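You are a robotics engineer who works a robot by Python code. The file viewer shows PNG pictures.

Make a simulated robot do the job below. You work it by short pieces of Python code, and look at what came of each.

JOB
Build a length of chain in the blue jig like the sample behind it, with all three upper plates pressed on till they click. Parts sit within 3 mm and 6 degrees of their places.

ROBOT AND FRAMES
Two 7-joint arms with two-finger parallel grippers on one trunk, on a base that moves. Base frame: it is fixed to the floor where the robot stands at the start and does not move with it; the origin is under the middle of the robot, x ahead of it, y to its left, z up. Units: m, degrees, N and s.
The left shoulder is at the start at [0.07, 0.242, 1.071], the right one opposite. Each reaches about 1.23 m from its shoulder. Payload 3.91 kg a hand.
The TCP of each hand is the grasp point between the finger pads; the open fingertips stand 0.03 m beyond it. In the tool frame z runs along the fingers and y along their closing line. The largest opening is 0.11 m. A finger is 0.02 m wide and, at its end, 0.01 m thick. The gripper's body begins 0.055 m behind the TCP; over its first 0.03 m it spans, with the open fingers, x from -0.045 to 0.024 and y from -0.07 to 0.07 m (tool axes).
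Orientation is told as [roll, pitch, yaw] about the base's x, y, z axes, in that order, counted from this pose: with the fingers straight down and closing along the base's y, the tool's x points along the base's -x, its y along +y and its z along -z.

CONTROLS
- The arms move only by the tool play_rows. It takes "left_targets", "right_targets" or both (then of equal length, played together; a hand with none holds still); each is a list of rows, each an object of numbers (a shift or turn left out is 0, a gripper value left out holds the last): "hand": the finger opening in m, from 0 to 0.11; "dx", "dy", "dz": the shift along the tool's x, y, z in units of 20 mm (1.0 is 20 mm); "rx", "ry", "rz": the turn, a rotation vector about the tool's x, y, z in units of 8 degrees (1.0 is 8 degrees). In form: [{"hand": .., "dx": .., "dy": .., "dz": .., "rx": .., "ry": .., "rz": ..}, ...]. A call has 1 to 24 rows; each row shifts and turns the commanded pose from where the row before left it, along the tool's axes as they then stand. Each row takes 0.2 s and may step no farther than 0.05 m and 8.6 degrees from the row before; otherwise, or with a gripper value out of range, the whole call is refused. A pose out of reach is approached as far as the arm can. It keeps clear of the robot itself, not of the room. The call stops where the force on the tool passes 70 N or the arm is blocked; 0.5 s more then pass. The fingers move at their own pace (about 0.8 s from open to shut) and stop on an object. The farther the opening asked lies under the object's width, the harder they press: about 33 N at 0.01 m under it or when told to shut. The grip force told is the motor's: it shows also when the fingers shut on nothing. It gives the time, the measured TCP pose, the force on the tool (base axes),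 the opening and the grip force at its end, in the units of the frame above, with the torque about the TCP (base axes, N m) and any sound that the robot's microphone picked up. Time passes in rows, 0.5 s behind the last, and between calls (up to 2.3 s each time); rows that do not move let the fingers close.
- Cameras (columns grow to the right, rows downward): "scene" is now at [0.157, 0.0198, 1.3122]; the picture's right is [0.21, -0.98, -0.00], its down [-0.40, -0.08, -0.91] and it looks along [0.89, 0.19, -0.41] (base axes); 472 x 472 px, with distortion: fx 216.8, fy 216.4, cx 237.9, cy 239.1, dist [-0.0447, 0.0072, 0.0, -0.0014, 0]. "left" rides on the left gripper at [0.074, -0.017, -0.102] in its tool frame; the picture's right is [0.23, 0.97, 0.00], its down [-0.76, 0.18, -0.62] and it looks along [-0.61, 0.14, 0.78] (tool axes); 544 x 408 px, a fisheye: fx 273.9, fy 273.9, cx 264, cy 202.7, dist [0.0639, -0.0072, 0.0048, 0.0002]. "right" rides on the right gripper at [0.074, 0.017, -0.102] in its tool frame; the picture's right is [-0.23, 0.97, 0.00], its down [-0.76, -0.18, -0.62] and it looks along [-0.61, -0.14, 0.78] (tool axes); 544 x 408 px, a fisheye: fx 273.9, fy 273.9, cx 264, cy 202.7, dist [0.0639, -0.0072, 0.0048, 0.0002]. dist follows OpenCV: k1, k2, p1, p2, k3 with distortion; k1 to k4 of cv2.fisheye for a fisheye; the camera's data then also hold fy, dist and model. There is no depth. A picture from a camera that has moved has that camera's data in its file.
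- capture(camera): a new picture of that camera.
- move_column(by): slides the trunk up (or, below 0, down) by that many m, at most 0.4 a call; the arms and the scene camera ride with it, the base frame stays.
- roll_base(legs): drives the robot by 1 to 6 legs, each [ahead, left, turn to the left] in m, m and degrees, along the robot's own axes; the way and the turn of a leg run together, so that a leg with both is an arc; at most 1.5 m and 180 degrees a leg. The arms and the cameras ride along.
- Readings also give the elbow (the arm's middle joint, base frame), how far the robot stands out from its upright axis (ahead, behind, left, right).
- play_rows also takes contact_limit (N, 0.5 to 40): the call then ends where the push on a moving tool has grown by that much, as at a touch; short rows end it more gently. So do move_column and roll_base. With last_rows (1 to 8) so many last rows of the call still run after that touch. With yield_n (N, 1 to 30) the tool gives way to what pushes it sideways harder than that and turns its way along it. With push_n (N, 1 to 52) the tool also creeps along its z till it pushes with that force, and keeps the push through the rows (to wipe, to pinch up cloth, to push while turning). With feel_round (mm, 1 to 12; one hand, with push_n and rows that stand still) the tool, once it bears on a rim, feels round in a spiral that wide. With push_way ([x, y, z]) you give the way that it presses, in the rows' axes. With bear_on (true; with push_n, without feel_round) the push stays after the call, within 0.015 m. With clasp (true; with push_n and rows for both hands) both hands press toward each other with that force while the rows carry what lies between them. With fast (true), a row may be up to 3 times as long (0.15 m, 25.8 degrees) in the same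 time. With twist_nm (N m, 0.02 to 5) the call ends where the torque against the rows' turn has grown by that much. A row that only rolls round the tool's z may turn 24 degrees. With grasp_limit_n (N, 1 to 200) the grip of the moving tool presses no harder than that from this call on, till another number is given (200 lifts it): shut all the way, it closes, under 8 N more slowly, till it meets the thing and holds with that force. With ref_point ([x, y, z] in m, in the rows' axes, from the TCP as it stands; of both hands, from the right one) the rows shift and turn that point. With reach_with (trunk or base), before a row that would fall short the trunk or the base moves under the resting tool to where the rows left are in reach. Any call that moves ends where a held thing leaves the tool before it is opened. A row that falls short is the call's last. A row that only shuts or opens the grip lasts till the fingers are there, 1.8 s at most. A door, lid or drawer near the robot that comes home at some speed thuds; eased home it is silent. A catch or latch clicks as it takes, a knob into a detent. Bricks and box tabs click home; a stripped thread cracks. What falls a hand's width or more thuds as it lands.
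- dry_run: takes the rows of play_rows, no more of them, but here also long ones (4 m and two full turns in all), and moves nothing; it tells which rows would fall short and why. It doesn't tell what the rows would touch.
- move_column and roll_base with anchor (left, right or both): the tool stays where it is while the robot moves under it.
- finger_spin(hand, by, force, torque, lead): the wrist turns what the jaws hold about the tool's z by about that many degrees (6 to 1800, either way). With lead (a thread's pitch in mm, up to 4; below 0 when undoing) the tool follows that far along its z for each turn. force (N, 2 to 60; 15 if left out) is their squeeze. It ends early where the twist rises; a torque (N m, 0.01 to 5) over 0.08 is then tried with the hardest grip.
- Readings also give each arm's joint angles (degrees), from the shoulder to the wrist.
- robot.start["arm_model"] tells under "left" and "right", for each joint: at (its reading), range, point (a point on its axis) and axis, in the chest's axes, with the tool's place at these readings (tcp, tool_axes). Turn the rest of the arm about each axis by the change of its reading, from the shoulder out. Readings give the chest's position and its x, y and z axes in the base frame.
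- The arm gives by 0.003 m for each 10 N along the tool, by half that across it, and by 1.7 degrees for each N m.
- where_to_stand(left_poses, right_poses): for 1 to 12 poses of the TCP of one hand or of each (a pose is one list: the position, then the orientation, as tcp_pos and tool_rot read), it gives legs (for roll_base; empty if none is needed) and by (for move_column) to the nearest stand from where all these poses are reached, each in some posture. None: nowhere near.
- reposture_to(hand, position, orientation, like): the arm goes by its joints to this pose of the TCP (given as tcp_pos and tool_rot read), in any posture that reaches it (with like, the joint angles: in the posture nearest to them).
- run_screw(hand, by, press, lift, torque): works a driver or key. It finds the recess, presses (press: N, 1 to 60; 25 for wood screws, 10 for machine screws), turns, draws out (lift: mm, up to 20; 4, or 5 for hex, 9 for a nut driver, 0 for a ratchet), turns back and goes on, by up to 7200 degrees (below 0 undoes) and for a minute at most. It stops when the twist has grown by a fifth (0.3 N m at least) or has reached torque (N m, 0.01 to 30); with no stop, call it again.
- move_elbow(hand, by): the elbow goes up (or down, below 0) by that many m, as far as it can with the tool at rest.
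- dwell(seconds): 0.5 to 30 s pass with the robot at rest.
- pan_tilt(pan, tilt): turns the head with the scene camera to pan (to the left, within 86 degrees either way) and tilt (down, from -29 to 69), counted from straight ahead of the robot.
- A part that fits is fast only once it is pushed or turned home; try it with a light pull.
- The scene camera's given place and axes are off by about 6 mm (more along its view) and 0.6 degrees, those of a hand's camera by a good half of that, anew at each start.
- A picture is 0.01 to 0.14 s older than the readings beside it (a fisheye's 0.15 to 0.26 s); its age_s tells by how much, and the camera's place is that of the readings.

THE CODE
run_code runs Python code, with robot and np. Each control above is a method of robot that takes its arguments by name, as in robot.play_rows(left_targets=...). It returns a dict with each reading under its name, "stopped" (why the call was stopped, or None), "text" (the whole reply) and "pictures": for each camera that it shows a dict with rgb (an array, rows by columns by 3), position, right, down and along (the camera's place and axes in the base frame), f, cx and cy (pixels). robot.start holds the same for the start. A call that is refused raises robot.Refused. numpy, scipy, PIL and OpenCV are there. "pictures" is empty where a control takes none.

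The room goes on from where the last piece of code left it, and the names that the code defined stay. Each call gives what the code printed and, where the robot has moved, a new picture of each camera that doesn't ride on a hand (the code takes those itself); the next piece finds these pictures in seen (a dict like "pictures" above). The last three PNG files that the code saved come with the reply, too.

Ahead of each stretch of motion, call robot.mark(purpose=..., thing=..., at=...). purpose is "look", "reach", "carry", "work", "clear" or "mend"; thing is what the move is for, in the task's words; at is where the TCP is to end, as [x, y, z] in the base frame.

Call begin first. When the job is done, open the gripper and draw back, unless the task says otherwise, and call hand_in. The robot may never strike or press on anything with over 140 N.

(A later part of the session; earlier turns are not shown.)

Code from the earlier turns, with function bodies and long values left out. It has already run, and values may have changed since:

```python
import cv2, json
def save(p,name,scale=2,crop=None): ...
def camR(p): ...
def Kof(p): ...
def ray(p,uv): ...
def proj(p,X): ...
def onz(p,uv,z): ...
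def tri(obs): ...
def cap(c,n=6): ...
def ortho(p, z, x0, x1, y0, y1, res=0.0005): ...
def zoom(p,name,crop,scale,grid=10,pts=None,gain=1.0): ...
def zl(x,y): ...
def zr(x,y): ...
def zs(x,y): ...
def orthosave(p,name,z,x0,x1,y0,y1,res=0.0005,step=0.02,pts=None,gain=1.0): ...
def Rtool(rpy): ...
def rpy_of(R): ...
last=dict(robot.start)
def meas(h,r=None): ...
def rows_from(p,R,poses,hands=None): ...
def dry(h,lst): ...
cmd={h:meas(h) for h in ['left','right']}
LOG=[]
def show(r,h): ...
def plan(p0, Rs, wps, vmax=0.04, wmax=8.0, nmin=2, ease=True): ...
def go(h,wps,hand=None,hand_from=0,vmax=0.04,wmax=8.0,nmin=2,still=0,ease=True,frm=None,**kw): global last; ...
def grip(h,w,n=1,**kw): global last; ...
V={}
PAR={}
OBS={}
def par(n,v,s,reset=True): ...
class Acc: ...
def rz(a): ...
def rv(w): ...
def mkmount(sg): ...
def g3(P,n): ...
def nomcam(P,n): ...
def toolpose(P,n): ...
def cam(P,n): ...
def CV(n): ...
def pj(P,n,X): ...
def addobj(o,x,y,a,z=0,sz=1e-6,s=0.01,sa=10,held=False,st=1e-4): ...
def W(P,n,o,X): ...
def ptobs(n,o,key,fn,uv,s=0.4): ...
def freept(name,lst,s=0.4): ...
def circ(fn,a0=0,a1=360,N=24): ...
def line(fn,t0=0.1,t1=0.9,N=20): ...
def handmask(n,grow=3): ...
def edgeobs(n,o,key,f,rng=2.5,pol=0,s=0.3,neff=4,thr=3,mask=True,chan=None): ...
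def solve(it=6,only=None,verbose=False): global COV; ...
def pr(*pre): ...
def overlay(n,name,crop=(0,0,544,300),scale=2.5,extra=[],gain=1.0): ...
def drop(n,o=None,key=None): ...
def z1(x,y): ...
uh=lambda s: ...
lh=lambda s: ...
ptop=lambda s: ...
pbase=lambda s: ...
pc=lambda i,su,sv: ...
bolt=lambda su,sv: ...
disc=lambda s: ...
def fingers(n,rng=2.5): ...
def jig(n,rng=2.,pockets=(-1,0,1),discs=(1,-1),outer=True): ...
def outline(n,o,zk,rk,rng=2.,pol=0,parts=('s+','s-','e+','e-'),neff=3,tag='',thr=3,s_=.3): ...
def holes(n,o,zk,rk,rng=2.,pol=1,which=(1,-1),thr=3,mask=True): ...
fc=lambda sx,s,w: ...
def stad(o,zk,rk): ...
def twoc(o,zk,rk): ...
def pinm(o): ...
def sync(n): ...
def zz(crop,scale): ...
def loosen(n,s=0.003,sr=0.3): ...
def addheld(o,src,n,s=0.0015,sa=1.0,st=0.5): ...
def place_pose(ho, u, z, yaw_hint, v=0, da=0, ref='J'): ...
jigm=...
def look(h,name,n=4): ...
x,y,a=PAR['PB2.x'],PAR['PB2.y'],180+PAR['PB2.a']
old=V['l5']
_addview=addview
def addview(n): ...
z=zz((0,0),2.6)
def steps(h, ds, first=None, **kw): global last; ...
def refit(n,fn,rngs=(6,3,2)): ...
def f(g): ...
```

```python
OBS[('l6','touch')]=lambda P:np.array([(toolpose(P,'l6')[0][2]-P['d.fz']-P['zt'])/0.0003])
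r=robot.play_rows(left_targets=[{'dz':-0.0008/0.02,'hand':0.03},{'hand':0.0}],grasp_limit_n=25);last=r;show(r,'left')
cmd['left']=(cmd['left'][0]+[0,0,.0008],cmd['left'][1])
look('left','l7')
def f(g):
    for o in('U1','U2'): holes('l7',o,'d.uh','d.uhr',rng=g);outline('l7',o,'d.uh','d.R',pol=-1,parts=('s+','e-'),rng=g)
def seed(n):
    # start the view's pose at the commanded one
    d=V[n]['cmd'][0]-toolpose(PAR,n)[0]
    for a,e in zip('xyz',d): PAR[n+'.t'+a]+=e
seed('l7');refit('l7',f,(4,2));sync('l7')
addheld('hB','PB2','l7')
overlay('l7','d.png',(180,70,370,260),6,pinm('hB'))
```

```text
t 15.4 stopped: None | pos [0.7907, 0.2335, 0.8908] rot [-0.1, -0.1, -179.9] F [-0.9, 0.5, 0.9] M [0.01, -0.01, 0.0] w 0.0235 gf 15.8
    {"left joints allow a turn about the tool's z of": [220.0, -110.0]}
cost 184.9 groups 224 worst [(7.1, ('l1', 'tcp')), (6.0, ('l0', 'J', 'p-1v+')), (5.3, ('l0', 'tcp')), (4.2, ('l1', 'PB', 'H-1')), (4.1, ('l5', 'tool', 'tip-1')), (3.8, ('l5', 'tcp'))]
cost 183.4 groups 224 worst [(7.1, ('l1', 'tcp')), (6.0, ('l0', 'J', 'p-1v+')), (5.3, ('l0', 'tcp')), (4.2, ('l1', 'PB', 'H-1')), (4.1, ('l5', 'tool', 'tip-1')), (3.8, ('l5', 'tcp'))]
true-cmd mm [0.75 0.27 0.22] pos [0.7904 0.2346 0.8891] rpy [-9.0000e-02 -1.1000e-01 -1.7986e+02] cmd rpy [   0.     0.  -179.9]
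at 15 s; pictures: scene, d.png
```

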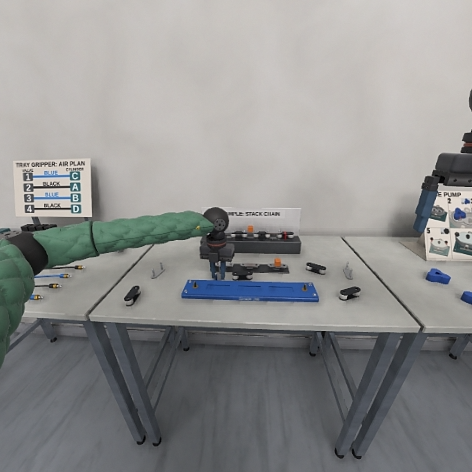

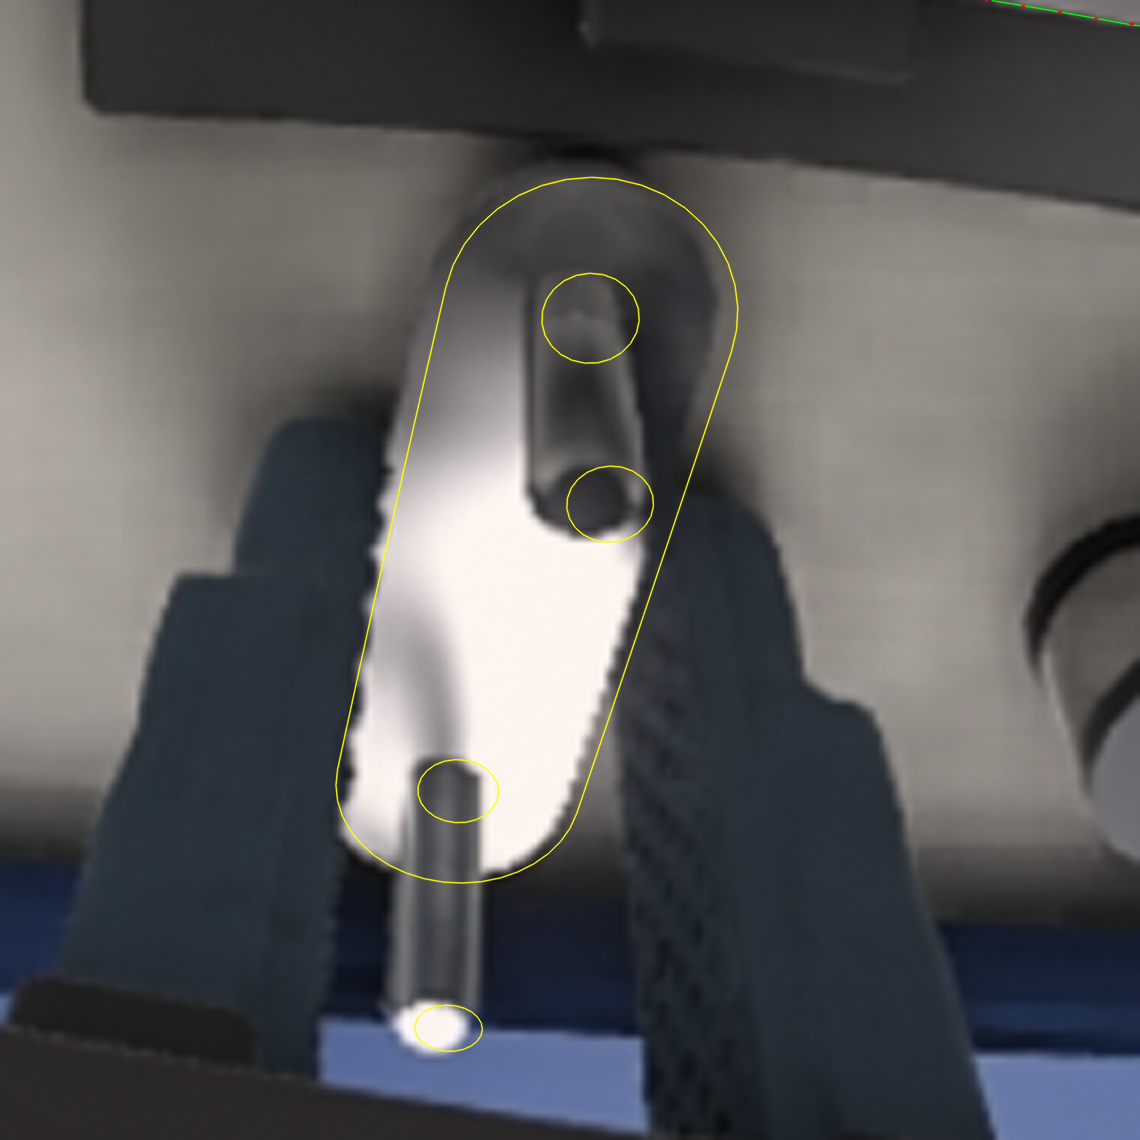

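```python
def centred(o):
    par(o+'.y',0,0.0002); par(o+'.a',180*round(PAR[o+'.a']/180),0.3)
centred('hB')
z=zz((180,70),6)
ptobs('l7','hB','t-',ptop(-1),z(433,1027),.5);ptobs('l7','hB','t+',ptop(1),z(590,501),.5)
solve(3,only=['hB.']);holes('l7','hB','d.ph','d.ptr',pol=-1,which=(-1,),mask=False);solve()
pr('left.','hB.','zt','J.','d.jh');sync('l7')
tp=place_pose('hB',0,PAR['d.jh'],98); print(tp)
robot.mark(purpose='carry',thing='first lower plate with pins, to the middle pocket of the jig',at=list(map(float,tp[:3])))
c=cmd['left'][0]
r=go('left',[(c[0],c[1],0.918,180.1),(c[0]-.008,c[1]-.015,0.945,170),(tp[0]+.004,tp[1]+.01,0.94,104),(tp[0],tp[1],tp[2]+.008,tp[3])],vmax=0.025,still=1)
look('left','l8');seed('l8')
overlay('l8','d.png',(0,0,544,300),2.6,pinm('hB')+jigm)
```

```text
cost 179.7 groups 227 worst [(7.1, ('l1', 'tcp')), (6.0, ('l0', 'J', 'p-1v+')), (5.3, ('l0', 'tcp')), (4.2, ('l1', 'PB', 'H-1')), (4.1, ('l5', 'tool', 'tip-1')), (3.8, ('l5', 'tcp'))]
cost 229.0 groups 228 worst [(6.0, ('l0', 'J', 'p-1v+')), (5.9, ('l5', 'tcp')), (5.7, ('l1', 'tcp')), (5.3, ('l1', 'PB', 'H-1')), (4.9, ('l0', 'tcp')), (4.0, ('l5', 'tool', 'tip-1'))]
left.tx 0.34(0.22)  left.rx -0.26(0.09)  left.ty -1.21(0.61)  left.ry -0.12(0.08)  left.tz 1.88(0.84)  left.rz -0.11(0.06)  left.f -0.03(1.34)
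hB.x 0.65(0.41)  hB.y -0.02(0.17)  hB.a 179.91(0.20)  hB.z -30.66(0.97)  hB.tu -0.07(0.31)  hB.tv 0.08(0.34)
zt 859.07(1.00)
J.x 727.22(0.42)  J.y 110.07(0.42)  J.a 98.66(0.10)  J.z 0.00(0.00)
d.jh 19.34(0.46)
true-cmd mm [-0.16 -0.03  0.6 ] pos [0.7902 0.2345 0.8897] rpy [-8.0000e-02 -1.1000e-01 -1.7985e+02] cmd rpy [   0.     0.  -179.9]
[ 0.7273066   0.10942279  0.90906684 98.74381351]
t 19.5 stopped: None | pos [0.7289, 0.1099, 0.9176] rot [0.1, -0.1, 98.8] F [-1.2, -0.4, -0.3] M [0.02, -0.02, -0.03] w 0.0234 gf 21.9
    {"left joints allow a turn about the tool's z of": [150.0, -180.0]}
    rows 15 aim [0.7273 0.1094 0.9171] [ 0.    0.   98.74]
at 19 s; pictures: scene, d.png
```

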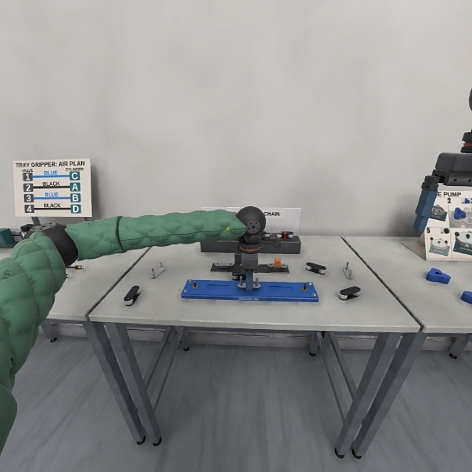

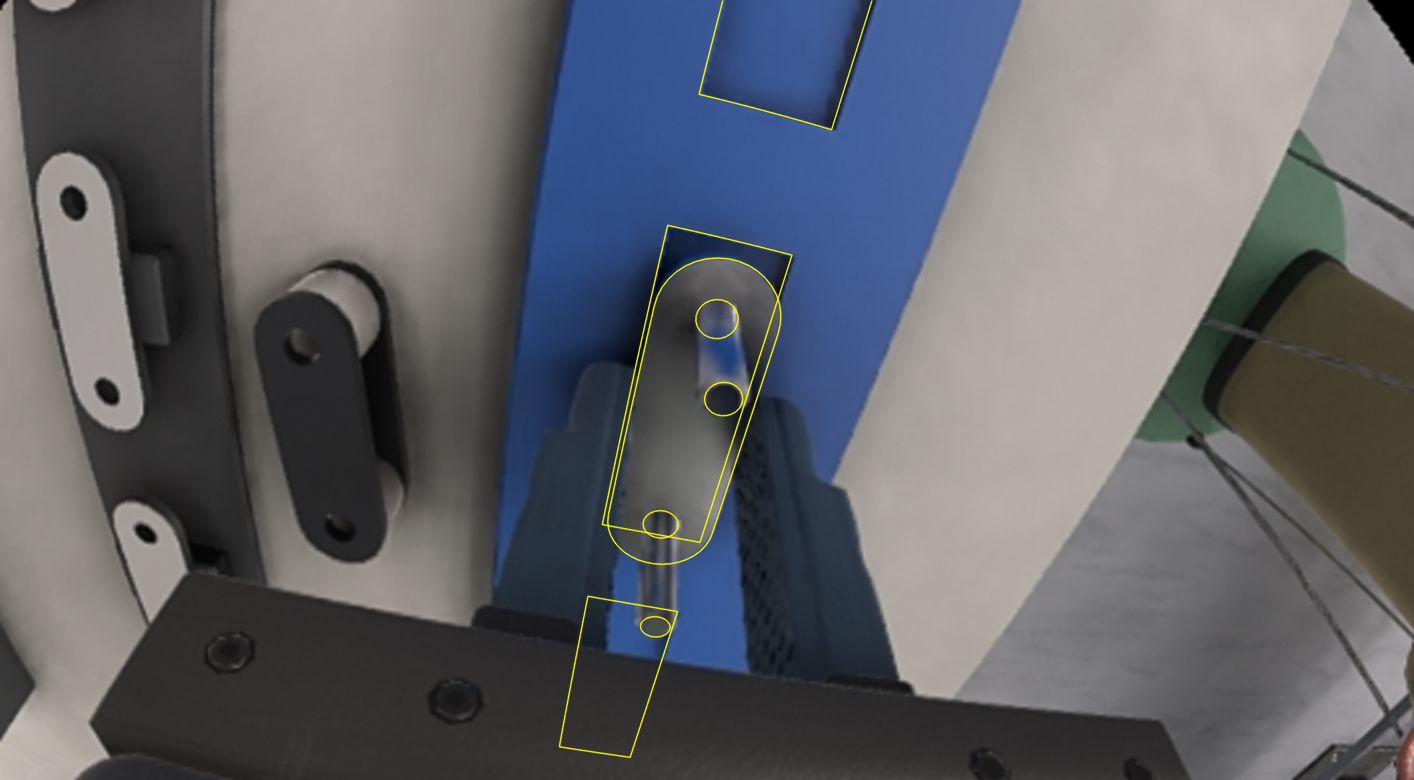

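```python
def jigsides(n,g,u0=-.2,u1=.2):
    for s in(1,-1): edgeobs(n,'J','side%d'%s,line(lambda P,s=s:([u1 if s>0 else u0,s*P['d.jw'],P['d.jh']],[u0 if s>0 else u1,s*P['d.jw'],P['d.jh']]),0,1,40),g,pol=1,neff=8,thr=10)
def f(g):
    n='l8'
    jig(n,g,pockets=(-1,0),discs=())
    for k in('p0v','p0u+'): drop(n,'J',k)
    for o in('U1','U2'): holes(n,o,'d.uh','d.uhr',rng=g)
    outline(n,'U2','d.uh','d.R',pol=-1,rng=g)
    outline(n,'LB','d.lh','d.lR',pol=1,rng=g,parts=('s-',));jigsides(n,g,-.09,.03)
refit('l8',f,(3,2));solve();f(2);solve()
pr('left.','l8.','hB.','zt','J.','d.');sync('l8')
def rel(n,ho,ref='J'):
    X=W(PAR,n,ho,[[0,0,0],[PAR['d.p']/2,0,0],[-PAR['d.p']/2,0,0]]); Y=(X-W(PAR,n,ref,[0,0,0]))@rz(PAR[ref+'.a']); print(ho,'in',ref,'mm',np.round(Y*1000,2).tolist()); return Y
rel('l8','hB')
overlay('l8','d.png',(0,0,420,260),3.3,pinm('hB'))
overlay('l8','c.png',(220,70,330,255),6,pinm('hB'),gain=1.6)
```

```text
cost 223.2 groups 241 worst [(7.6, ('l8', 'tcp')), (7.5, ('l8', 'J', 'p-1v+')), (6.6, ('l8', 'U2', 'H1')), (6.0, ('l0', 'J', 'p-1v+')), (5.9, ('l5', 'tcp')), (5.7, ('l1', 'tcp'))]
cost 208.4 groups 239 worst [(7.8, ('l8', 'tcp')), (6.0, ('l0', 'J', 'p-1v+')), (5.9, ('l5', 'tcp')), (5.7, ('l1', 'tcp')), (5.3, ('l1', 'PB', 'H-1')), (4.9, ('l0', 'tcp'))]
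cost 245.9 groups 239 worst [(6.0, ('l0', 'J', 'p-1v+')), (5.9, ('l5', 'tcp')), (5.8, ('l1', 'tcp')), (5.3, ('l1', 'PB', 'H-1')), (4.2, ('l0', 'tcp')), (4.1, ('l5', 'tool', 'tip-1'))]
cost 249.0 groups 241 worst [(6.2, ('l5', 'tcp')), (5.8, ('l0', 'J', 'p-1v+')), (5.5, ('l1', 'tcp')), (5.2, ('l1', 'PB', 'H-1')), (4.8, ('l0', 'LB', 'h+')), (4.6, ('l0', 'tcp'))]
left.tx 0.28(0.20)  left.rx -0.25(0.08)  left.ty -1.19(0.60)  left.ry -0.10(0.07)  left.tz 1.82(0.84)  left.rz -0.10(0.06)  left.f 0.24(1.25)
l8.tx 0.15(0.41)  l8.rx -0.02(0.07)  l8.ty -0.65(0.43)  l8.ry -0.02(0.07)  l8.tz -0.14(0.41)  l8.rz 0.03(0.05)
hB.x 0.60(0.41)  hB.y -0.02(0.17)  hB.a 179.92(0.20)  hB.z -30.64(0.97)  hB.tu -0.10(0.31)  hB.tv 0.09(0.34)
zt 859.24(0.99)
J.x 727.37(0.38)  J.y 110.17(0.37)  J.a 98.66(0.09)  J.z 0.00(0.00)
d.p 50.85(0.10)  d.R 12.07(0.04)  d.t 3.62(0.41)  d.pr 4.00(1.00)  d.ph 35.53(0.40)  d.ptr 2.87(0.04)  d.lh 23.33(0.46)  d.lhr 4.35(0.05)  d.lR 12.00(0.09)  d.uh 17.25(0.45)  d.uhr 4.19(0.02)  d.jh 19.42(0.46)  d.pl 38.03(0.10)  d.pw 12.56(0.07)  d.pd 3.00(2.00)  d.jl 210.00(10.00)  d.jw 38.11(0.24)  d.bu 200.00(10.00)  d.bv 27.00(5.00)  d.dr 8.84(0.10)  d.fx 9.72(0.09)  d.fy 0.83(0.15)  d.fz 29.71(0.89)  d.dh 0.46(0.19)  d.zero -0.00(0.00)
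true-cmd mm [ 0.31  0.33 -1.28] pos [0.7276 0.1098 0.9158] rpy [ 1.400e-01 -6.000e-02  9.875e+01] cmd rpy [ 0.    0.   98.74]
hB in J mm [[0.18, -0.13, 25.91], [-25.24, -0.14, 25.84], [25.61, -0.12, 25.97]]
at 19 s; pictures: d.png, c.png
```

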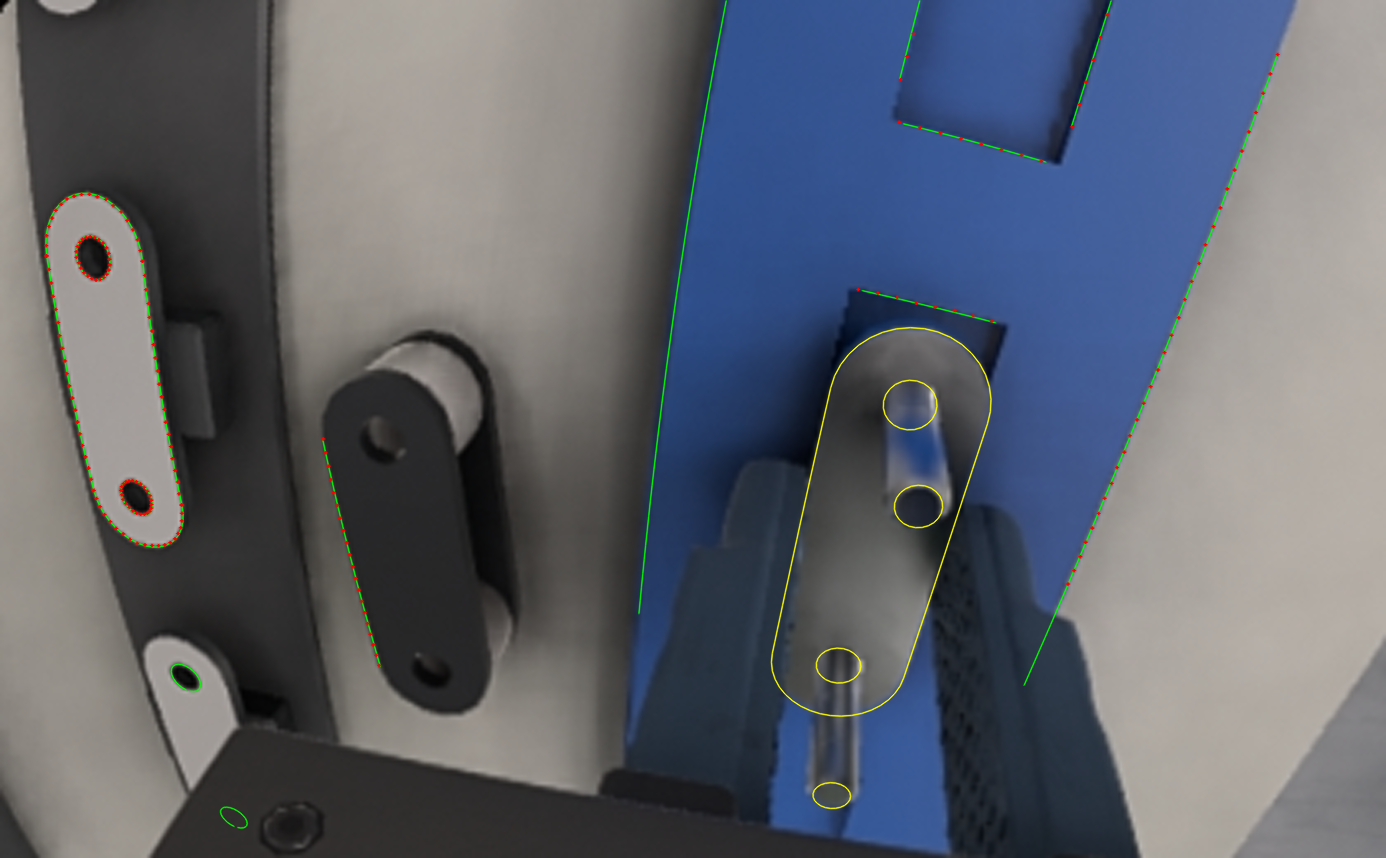

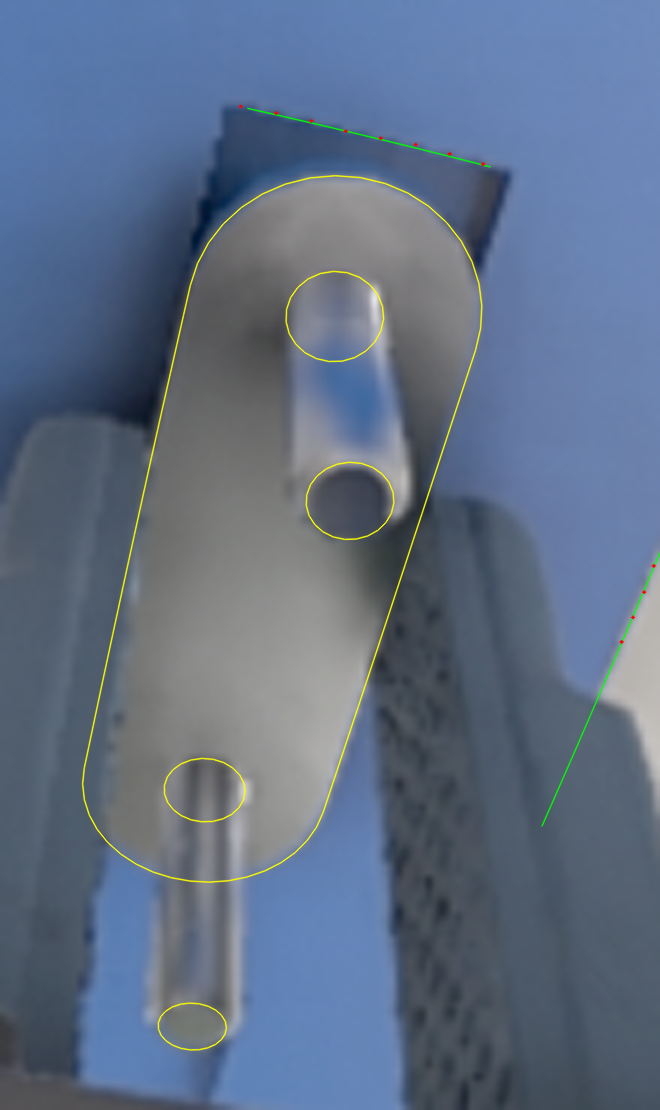

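```python
tp=place_pose('hB',0,PAR['d.jh'],98)
r=steps('left',[.002,.002]+[.001]*6,first=(tp[0],tp[1],tp[3]),contact_limit=3)
look('left','l9');seed('l9')
def f(g,n='l9'):
    jig(n,g,pockets=(-1,0),discs=())
    for k in('p0v','p0u'): drop(n,'J',k)
    holes(n,'U2','d.uh','d.uhr',rng=g);outline(n,'U2','d.uh','d.R',pol=-1,rng=g)
    outline(n,'LB','d.lh','d.lR',pol=1,rng=g,parts=('s-',));jigsides(n,g,-.09,.03)
refit('l9',f,(4,2,2));sync('l9');rel('l9','hB')
overlay('l9','d.png',(0,0,420,260),3.3,pinm('hB')+jigm)
```

```text
t 21.6 stopped: stopped in row 8 (left hand): the force on the tool changed by as much as was asked; the commanded pose now lies on the row's line, as far along as the tool got | pos [0.7294, 0.1086, 0.9111] rot [-0.1, -0.1, 98.9] F [-0.3, 1.2, 0.8] M [0.02, -0.03, 0.01] w 0.0234 gf 21.9
    {"left joints allow a turn about the tool's z of": [150.0, -180.0], 'stopped in row 8 (left hand)': "the force on the tool changed by as much as was asked; the commanded pose now lies on the row's line, as far along as the tool got"}
   aim [0.7274 0.1096 0.9058]
cost 258.9 groups 253 worst [(19.5, ('l9', 'U2', 'H1')), (16.6, ('l9', 'U2', 'H-1')), (8.6, ('l9', 'tcp')), (6.2, ('l5', 'tcp')), (5.8, ('l0', 'J', 'p-1v+')), (5.5, ('l1', 'tcp'))]
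cost 218.2 groups 253 worst [(8.6, ('l9', 'tcp')), (6.2, ('l5', 'tcp')), (5.8, ('l0', 'J', 'p-1v+')), (5.5, ('l1', 'tcp')), (5.2, ('l1', 'PB', 'H-1')), (4.8, ('l0', 'LB', 'h+'))]
cost 218.1 groups 253 worst [(8.6, ('l9', 'tcp')), (6.2, ('l5', 'tcp')), (5.8, ('l0', 'J', 'p-1v+')), (5.5, ('l1', 'tcp')), (5.2, ('l1', 'PB', 'H-1')), (4.8, ('l0', 'LB', 'h+'))]
true-cmd mm [ 0.16 -0.3  -2.75] pos [0.7276 0.1093 0.9083] rpy [-2.000e-02 -9.000e-02  9.883e+01] cmd rpy [ 0.    0.   98.74]
hB in J mm [[-0.27, -0.13, 18.47], [-25.69, -0.17, 18.39], [25.15, -0.09, 18.55]]
at 22 s; pictures: scene, d.png
```

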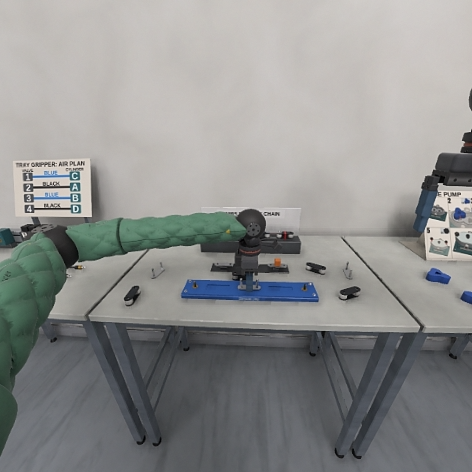

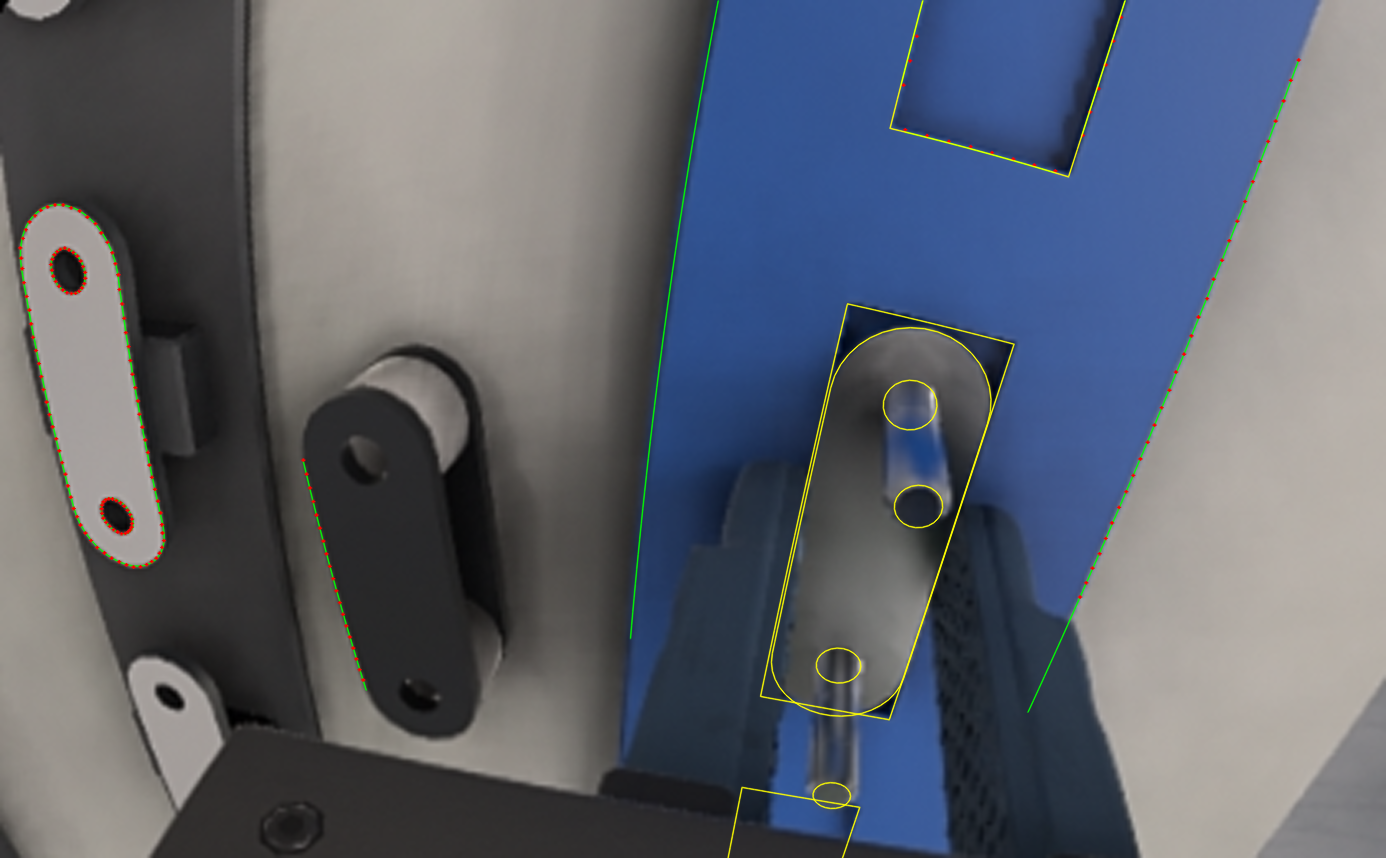

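```python
OBS[('l9','touch')]=lambda P:np.array([(toolpose(P,'l9')[0][2]-P['d.fz']-P['zt']-P['d.jh'])/0.0003])
robot.mark(purpose='clear',thing='first lower plate with pins',at=list(map(float,cmd['left'][0]+[0,0,.05])))
def release(h,w=0.04,up=0.0006,n=3):
    global last
    r=robot.play_rows(**{h+'_targets':[{'dz':-up/0.02,'hand':w}]+[{'hand':w}]*(n-1)});last=r;show(r,h);cmd[h]=(cmd[h][0]+[0,0,up],cmd[h][1]);LOG.append({k:v for k,v in r.items() if k!='pictures'})
release('left',n=2)
look('left','l10');seed('l10');refit('l10',lambda g:f(g,'l10'),(3,2));sync('l10')
X=W(PAR,None,'J',[0,0,0])[0]
addobj('P0',X[0],X[1],PAR['J.a'],PAR['d.jh']-.0035,0.003,s=.002,sa=2)
overlay('l10','c.png',(220,70,330,255),6,pinm('P0'),gain=1.6)
for n,k,fn,uv in[('l0','b-',pbase(-1),(395.5,166.8)),('l0','t-',ptop(-1),(402.7,177)),('s0','t-',ptop(-1),(152.3,269.5)),('s0','t+',ptop(1),(160.4,261.8)),('s0','b-',pbase(-1),(154,275.3)),('s0','b+',pbase(1),(161.8,268.5))]: ptobs(n,'PA',k,fn,uv,.8)
for n,k,fn,uv in[('s0','t+',ptop(1),(347.9,261.6)),('s0','t-',ptop(-1),(351.6,269)),('s0','b-',pbase(-1),(349.3,276.3)),('r0','b-',pbase(-1),zr(144,738)),('r0','t-',ptop(-1),zr(152,795))]: ptobs(n,'PC',k,fn,uv,1.2)
solve(4,only=['PA.','PC.']);pr('PA.','PC.')
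```

```text
t 22.7 stopped: None | pos [0.729, 0.1084, 0.9114] rot [-0.1, -0.2, 98.9] F [0.4, -0.1, 0.3] M [0.03, 0.04, 0.01] w 0.0406 gf 0.1
    {"left joints allow a turn about the tool's z of": [150.0, -180.0]}
cost 237.6 groups 266 worst [(8.6, ('l9', 'tcp')), (7.5, ('l10', 'tcp')), (6.2, ('l5', 'tcp')), (5.8, ('l0', 'J', 'p-1v+')), (5.5, ('l1', 'tcp')), (5.2, ('l1', 'PB', 'H-1'))]
cost 237.4 groups 266 worst [(8.6, ('l9', 'tcp')), (7.5, ('l10', 'tcp')), (6.2, ('l5', 'tcp')), (5.8, ('l0', 'J', 'p-1v+')), (5.5, ('l1', 'tcp')), (5.2, ('l1', 'PB', 'H-1'))]
true-cmd mm [-0.32 -0.19  0.06] pos [0.7273 0.1091 0.909 ] rpy [-0.   -0.17 98.82] cmd rpy [ 0.    0.   98.74]
cost 243.5 groups 277 worst [(8.6, ('l9', 'tcp')), (7.5, ('l10', 'tcp')), (6.2, ('l5', 'tcp')), (5.8, ('l0', 'J', 'p-1v+')), (5.5, ('l1', 'tcp')), (5.2, ('l1', 'PB', 'H-1'))]
PA.x 772.65(0.88)  PA.y 467.60(1.33)  PA.a -3.47(2.88)  PA.z -0.00(0.00)
PC.x 909.97(2.04)  PC.y -237.54(2.10)  PC.a -1.55(4.53)  PC.z 0.00(0.00)
at 23 s; pictures: scene, c.png
```

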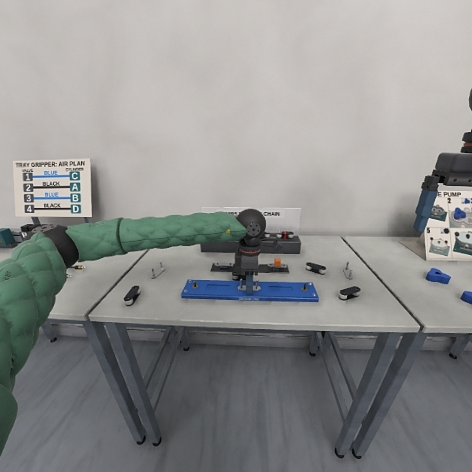

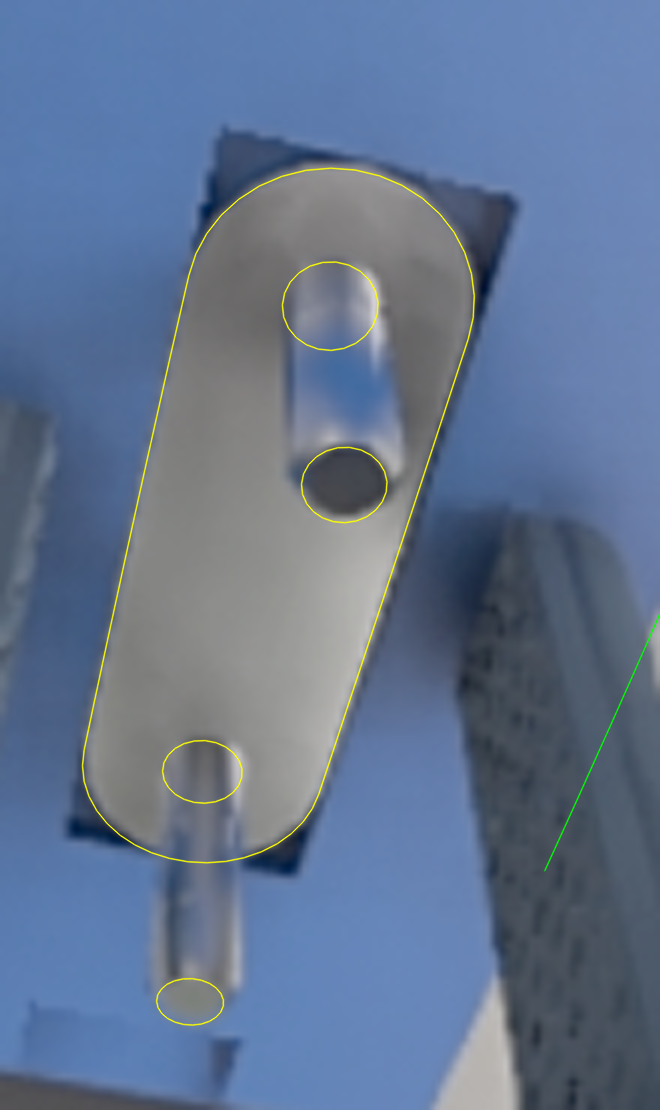

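```python
z=zz((220,70),6)
ptobs('l10','P0','t-',ptop(-1),z(344,481),.5);ptobs('l10','P0','t+',ptop(1),z(192,998),.8)
holes('l10','P0','d.ph','d.ptr',pol=1,which=(-1,),mask=False);outline('l10','P0','d.t','d.R',pol=-1,parts=('s+',),rng=1.2)
for k,fn,xy in[('c--',pc(0,-1,-1),(222,125)),('c-+',pc(0,-1,1),(520,201)),('c+-',pc(0,1,-1),(64,836)),('c++',pc(0,1,1),(298,878))]: ptobs('l10','J',k,fn,z(*xy),.6)
solve();pr('P0.','J.','zt');sync('l10')
x,y,a=PAR['PA.x'],PAR['PA.y'],180+PAR['PA.a']
robot.mark(purpose='reach',thing='second lower plate with pins',at=[x,y,0.890])
c=cmd['left'][0]
r=go('left',[(c[0],c[1],0.945,98.8),(c[0]+.004,c[1]+.035,0.97,106),(x-.004,y-.035,0.965,a-7),(x,y,0.932,a),(x,y,0.901,a)],hand=0.044,vmax=0.04,still=1)
look('left','l11');seed('l11')
overlay('l11','d.png',(0,0,544,300),2.6,pinm('PA')+jigm+stad('LA','d.lh','d.lR'))
zoom(V['l11'],'c.png',(210,70,330,255),6)
```

```text
cost 303.4 groups 285 worst [(7.0, ('l10', 'P0', 'H-1')), (6.9, ('l5', 'tcp')), (6.4, ('l9', 'tcp')), (6.3, ('l0', 'LB', 'h+')), (5.8, ('l10', 'tcp')), (5.6, ('l0', 'J', 'p-1v+'))]
P0.x 727.52(0.42)  P0.y 110.03(0.55)  P0.a 98.80(0.26)  P0.z 15.65(0.99)
J.x 727.46(0.31)  J.y 109.90(0.31)  J.a 98.67(0.09)  J.z -0.00(0.00)
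zt 859.46(0.98)
true-cmd mm [0.26 0.01 0.43] pos [0.7275 0.1091 0.9094] rpy [ 0.   -0.18 98.81] cmd rpy [ 0.    0.   98.74]
t 26.6 stopped: None | pos [0.7726, 0.4659, 0.9003] rot [0.0, -0.2, 176.5] F [-0.1, 0.7, -0.4] M [-0.01, -0.01, -0.04] w 0.0443 gf 0.1
    {"left joints allow a turn about the tool's z of": [200.0, -140.0]}
    rows 15 aim [0.7727 0.4676 0.901 ] [  0.     0.   176.58]
at 27 s; pictures: scene, d.png, c.png
```

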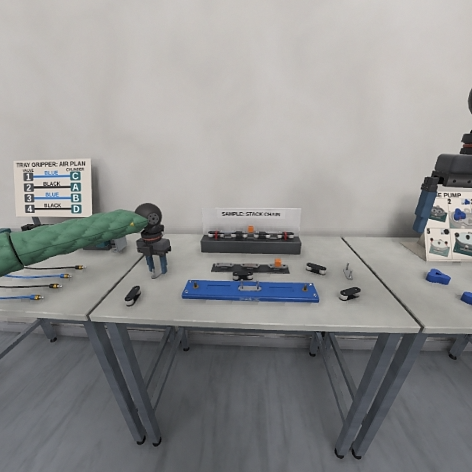

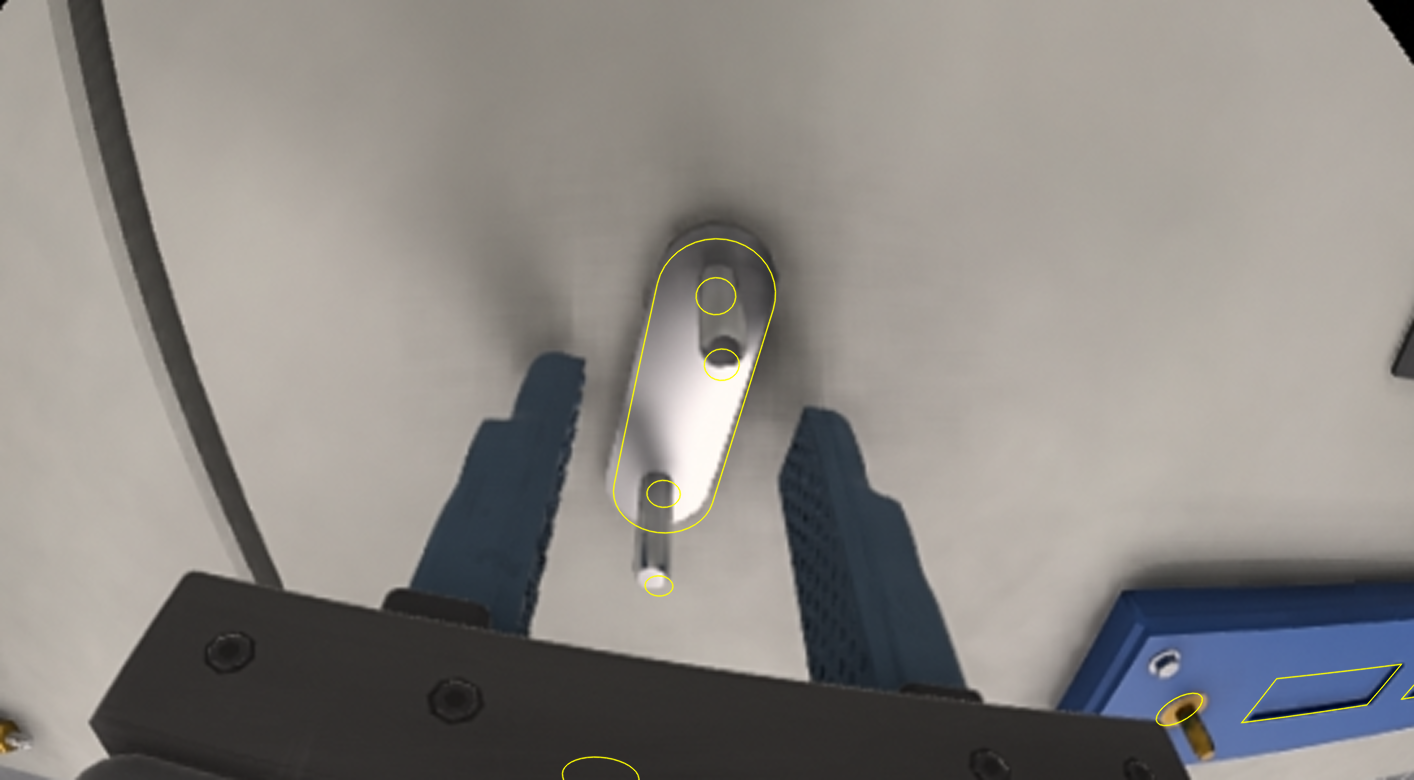

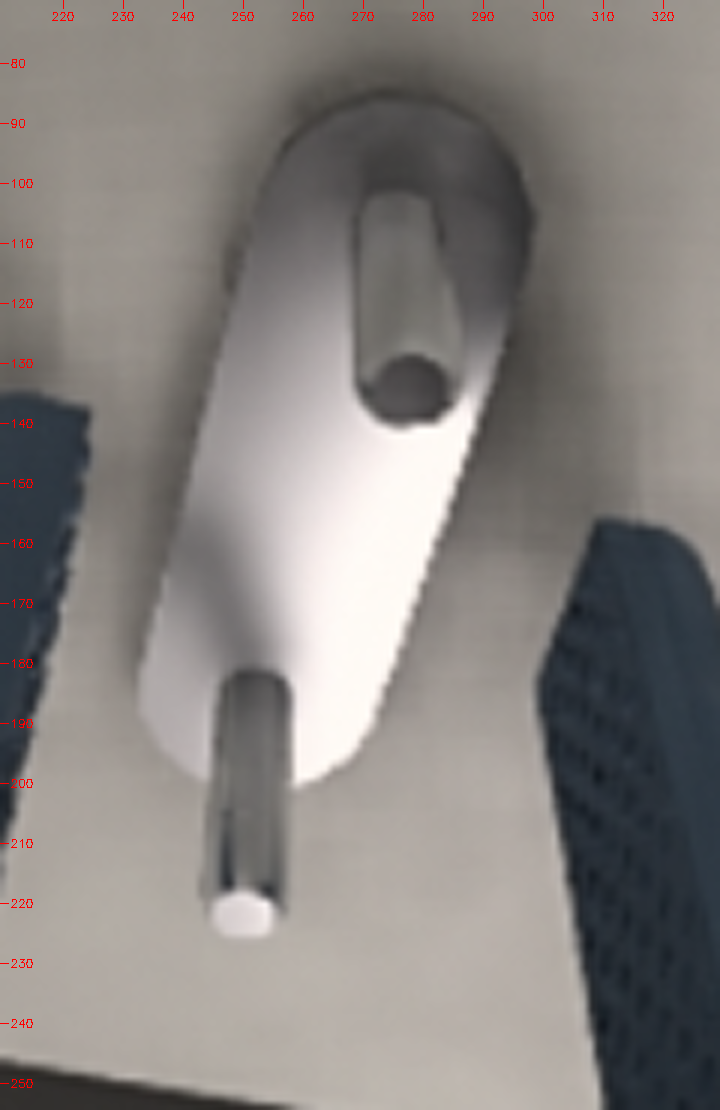

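```python
z=zz((210,70),6);n='l11'
ptobs(n,'PA','t+',ptop(1),z(409,390),.4);ptobs(n,'PA','t-',ptop(-1),z(243,914),.4)
freept('matNL',[(n,zz((0,0),2.6)(1393,377))],1.)
def cmdprior(n,s=0.001): OBS[(n,'cmd')]=lambda P,c=V[n]['cmd'][0].copy():(toolpose(P,n)[0]-c)/s
cmdprior(n)
solve(3,only=[n+'.','PA.'])
jig(n,2.5,pockets=(1,),discs=(1,));outline(n,'PA','d.t','d.R',pol=-1,parts=('s+','s-'),rng=1.5,thr=8);fingers(n)
solve(3,only=[n+'.','PA.']);pr('PA.',n+'.');sync(n)
def touch_grip(h,xyyaw,gap,force=25,up=0.0008):
    global last
    p,R=cmd[h];Q=Rtool([0,0,xyyaw[2]]);poses=[]
    k=max(1,int(np.ceil((gap-.003)/.004)))
    tgt=np.r_[xyyaw[:2],p[2]-(gap-.003)]
    poses=[(p+(tgt-p)*(i+1)/k,Q) for i in range(k)]+[(tgt-[0,0,.001*(i+1)],Q) for i in range(7)]
    rows=rows_from(p,R,poses,[0.036]*len(poses))+[{'dz':-up/.02,'hand':0.03},{'hand':0.0}]
    r=robot.play_rows(**{h+'_targets':rows},contact_limit=3,last_rows=2,grasp_limit_n=force);last=r;show(r,h);LOG.append({k:v for k,v in r.items() if k!='pictures'})
    cmd[h]=(np.r_[xyyaw[:2],p[2]-gap+up],Q)
gap=cmd['left'][0][2]-PAR['d.fz']-PAR['zt'];print(gap)
touch_grip('left',(PAR['PA.x'],PAR['PA.y'],180+PAR['PA.a']),gap)
n='l12';look('left',n);seed(n);cmdprior(n)
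refit(n,lambda g:jig(n,g,pockets=(1,),discs=(1,)),(3,2));sync(n)
addheld('hA','PA',n);centred('hA')
overlay(n,'d.png',(0,0,544,300),2.6,pinm('hA')+jigm)
overlay(n,'c.png',(210,70,330,255),6,pinm('hA'))
```

```text
cost 256.5 groups 290 worst [(7.0, ('l10', 'P0', 'H-1')), (6.9, ('l5', 'tcp')), (6.4, ('l9', 'tcp')), (6.3, ('l0', 'LB', 'h+')), (5.8, ('l10', 'tcp')), (5.6, ('l0', 'J', 'p-1v+'))]
cost 267.4 groups 301 worst [(7.0, ('l10', 'P0', 'H-1')), (6.9, ('l5', 'tcp')), (6.4, ('l9', 'tcp')), (6.3, ('l0', 'LB', 'h+')), (5.8, ('l10', 'tcp')), (5.6, ('l0', 'J', 'p-1v+'))]
PA.x 774.15(0.39)  PA.y 468.00(0.46)  PA.a -5.10(0.23)  PA.z -0.00(0.00)
l11.tx -0.41(0.41)  l11.rx 0.01(0.06)  l11.ty 0.60(0.50)  l11.ry 0.02(0.07)  l11.tz -0.47(0.34)  l11.rz 0.03(0.07)
true-cmd mm [-1.48 -0.67 -1.07] pos [0.7712 0.4669 0.8999] rpy [-1.0000e-01 -1.8000e-01  1.7637e+02] cmd rpy [  0.     0.   176.58]
0.010760404715203231
t 29.9 stopped: None | pos [0.776, 0.4677, 0.8897] rot [0.0, 0.0, 175.1] F [-1.0, 0.0, 1.1] M [0.02, -0.02, -0.01] w 0.0232 gf 22.2
    {"left joints allow a turn about the tool's z of": [200.0, -140.0], 'a touch in row 9; it went on from row 10': ''}
cost 274.5 groups 305 worst [(7.0, ('l10', 'P0', 'H-1')), (6.9, ('l5', 'tcp')), (6.4, ('l9', 'tcp')), (6.3, ('l0', 'LB', 'h+')), (5.8, ('l10', 'tcp')), (5.6, ('l0', 'J', 'p-1v+'))]
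cost 274.5 groups 305 worst [(7.0, ('l10', 'P0', 'H-1')), (6.9, ('l5', 'tcp')), (6.4, ('l9', 'tcp')), (6.3, ('l0', 'LB', 'h+')), (5.8, ('l10', 'tcp')), (5.6, ('l0', 'J', 'p-1v+'))]
true-cmd mm [ 0.71  0.03 -0.54] pos [0.7749 0.468  0.8894] rpy [1.0000e-02 6.0000e-02 1.7507e+02] cmd rpy [  0.    0.  174.9]
at 30 s; pictures: scene, d.png, c.png
```

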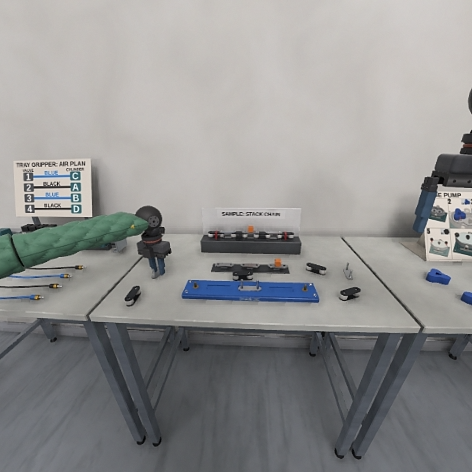

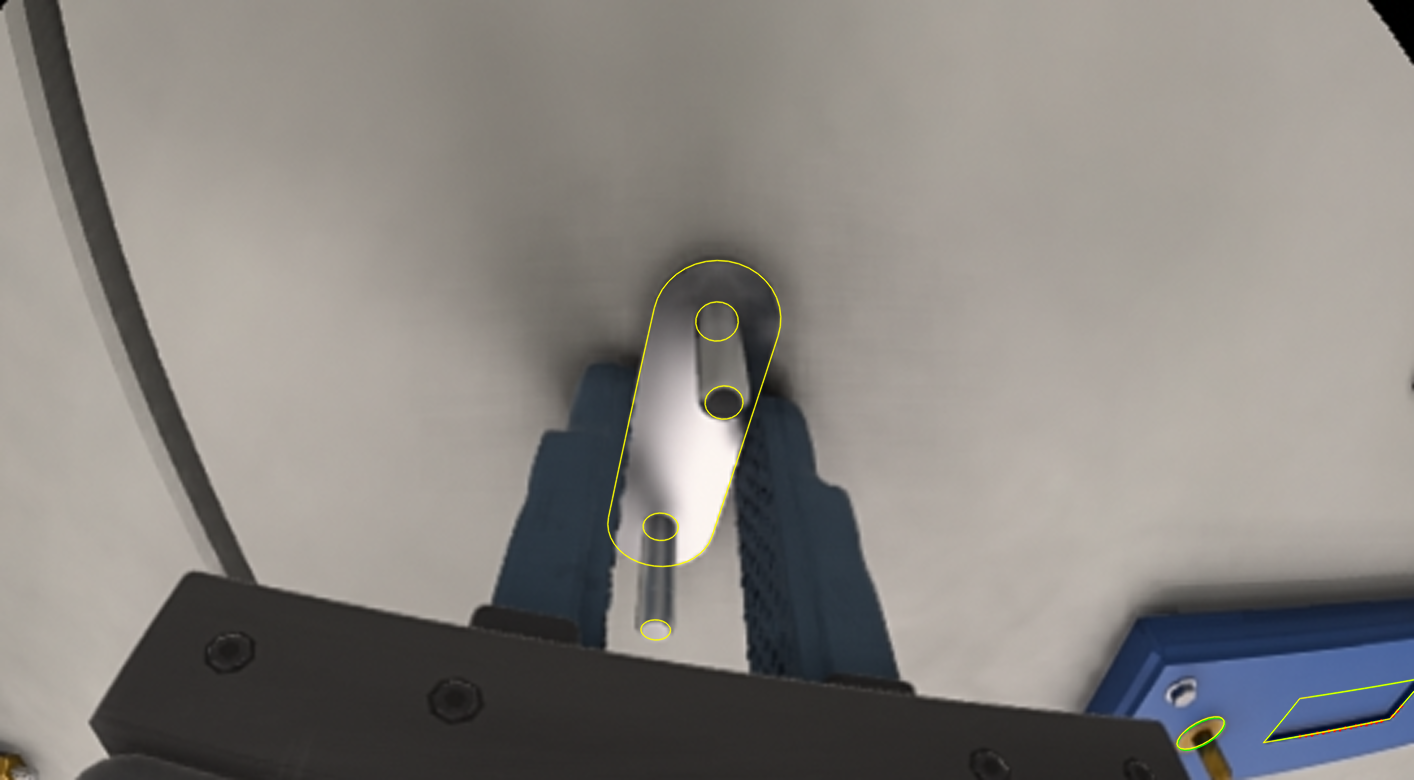

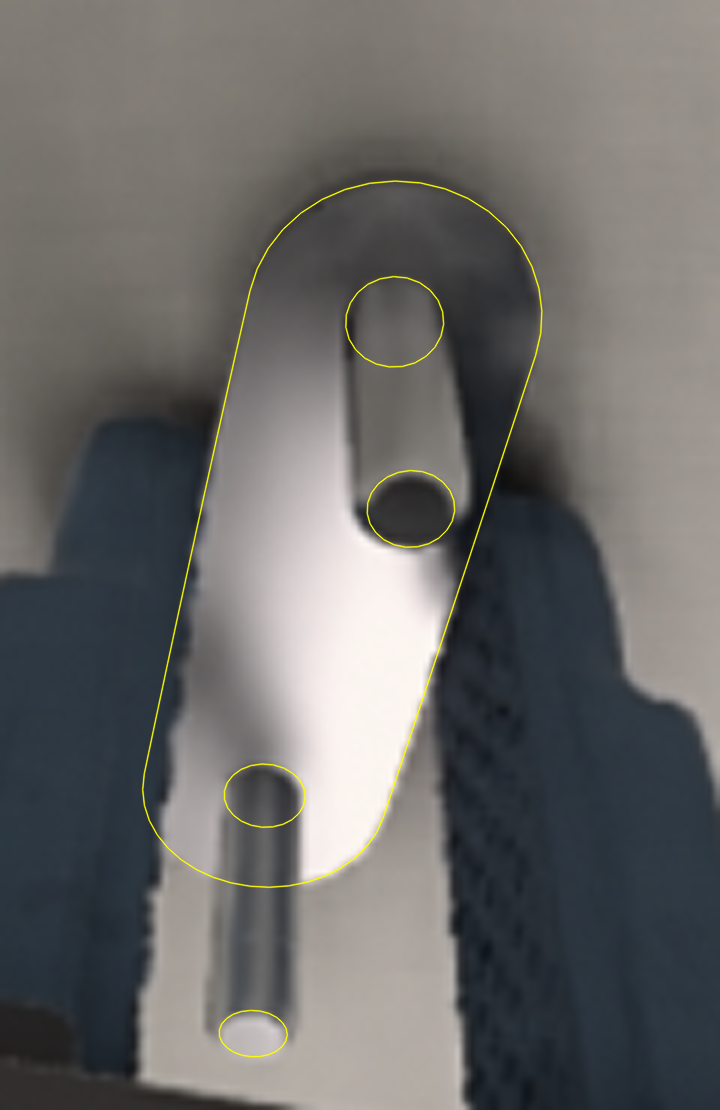

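```python
holes(n,'hA','d.ph','d.ptr',pol=1,which=(1,),mask=False);ptobs(n,'hA','t-',ptop(-1),z(252,1036),.4);solve(3,only=['hA.',n+'.']);pr('hA.');sync(n)
tp=place_pose('hA',2*PAR['d.p'],PAR['d.jh'],98); print(tp)
robot.mark(purpose='carry',thing='second lower plate with pins, to the left pocket of the jig',at=list(map(float,tp[:3])))
c=cmd['left'][0]
r=go('left',[(c[0],c[1],0.922,175),(c[0]-.008,c[1]-.03,0.958,166),(tp[0]+.005,tp[1]+.022,0.955,105),(tp[0],tp[1],tp[2]+.008,tp[3])],vmax=0.035,still=1)
n='l13';look('left',n);seed(n);cmdprior(n)
overlay(n,'d.png',(0,0,544,300),2.6,pinm('hA')+jigm+pinm('P0'))
```

```text
cost 280.3 groups 308 worst [(7.0, ('l10', 'P0', 'H-1')), (6.9, ('l5', 'tcp')), (6.4, ('l9', 'tcp')), (6.3, ('l0', 'LB', 'h+')), (5.8, ('l10', 'tcp')), (5.7, ('l12', 'hA', 'H1'))]
hA.x 1.12(0.42)  hA.y -0.01(0.17)  hA.a -179.97(0.20)  hA.z -30.03(0.38)  hA.tu 0.01(0.30)  hA.tv -0.05(0.36)
true-cmd mm [0.02 0.01 0.05] pos [0.7749 0.468  0.8895] rpy [1.0000e-02 6.0000e-02 1.7507e+02] cmd rpy [  0.    0.  174.9]
[ 0.7122917   0.20932794  0.90892385 98.64563858]
t 33.7 stopped: None | pos [0.7134, 0.2098, 0.918] rot [0.2, 0.1, 98.7] F [-0.8, -0.3, -0.6] M [-0.02, -0.03, -0.01] w 0.0232 gf 22.5
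    {"left joints allow a turn about the tool's z of": [150.0, -190.0]}
    rows 14 aim [0.7123 0.2093 0.9169] [ 0.    0.   98.65]
at 34 s; pictures: scene, d.png
```

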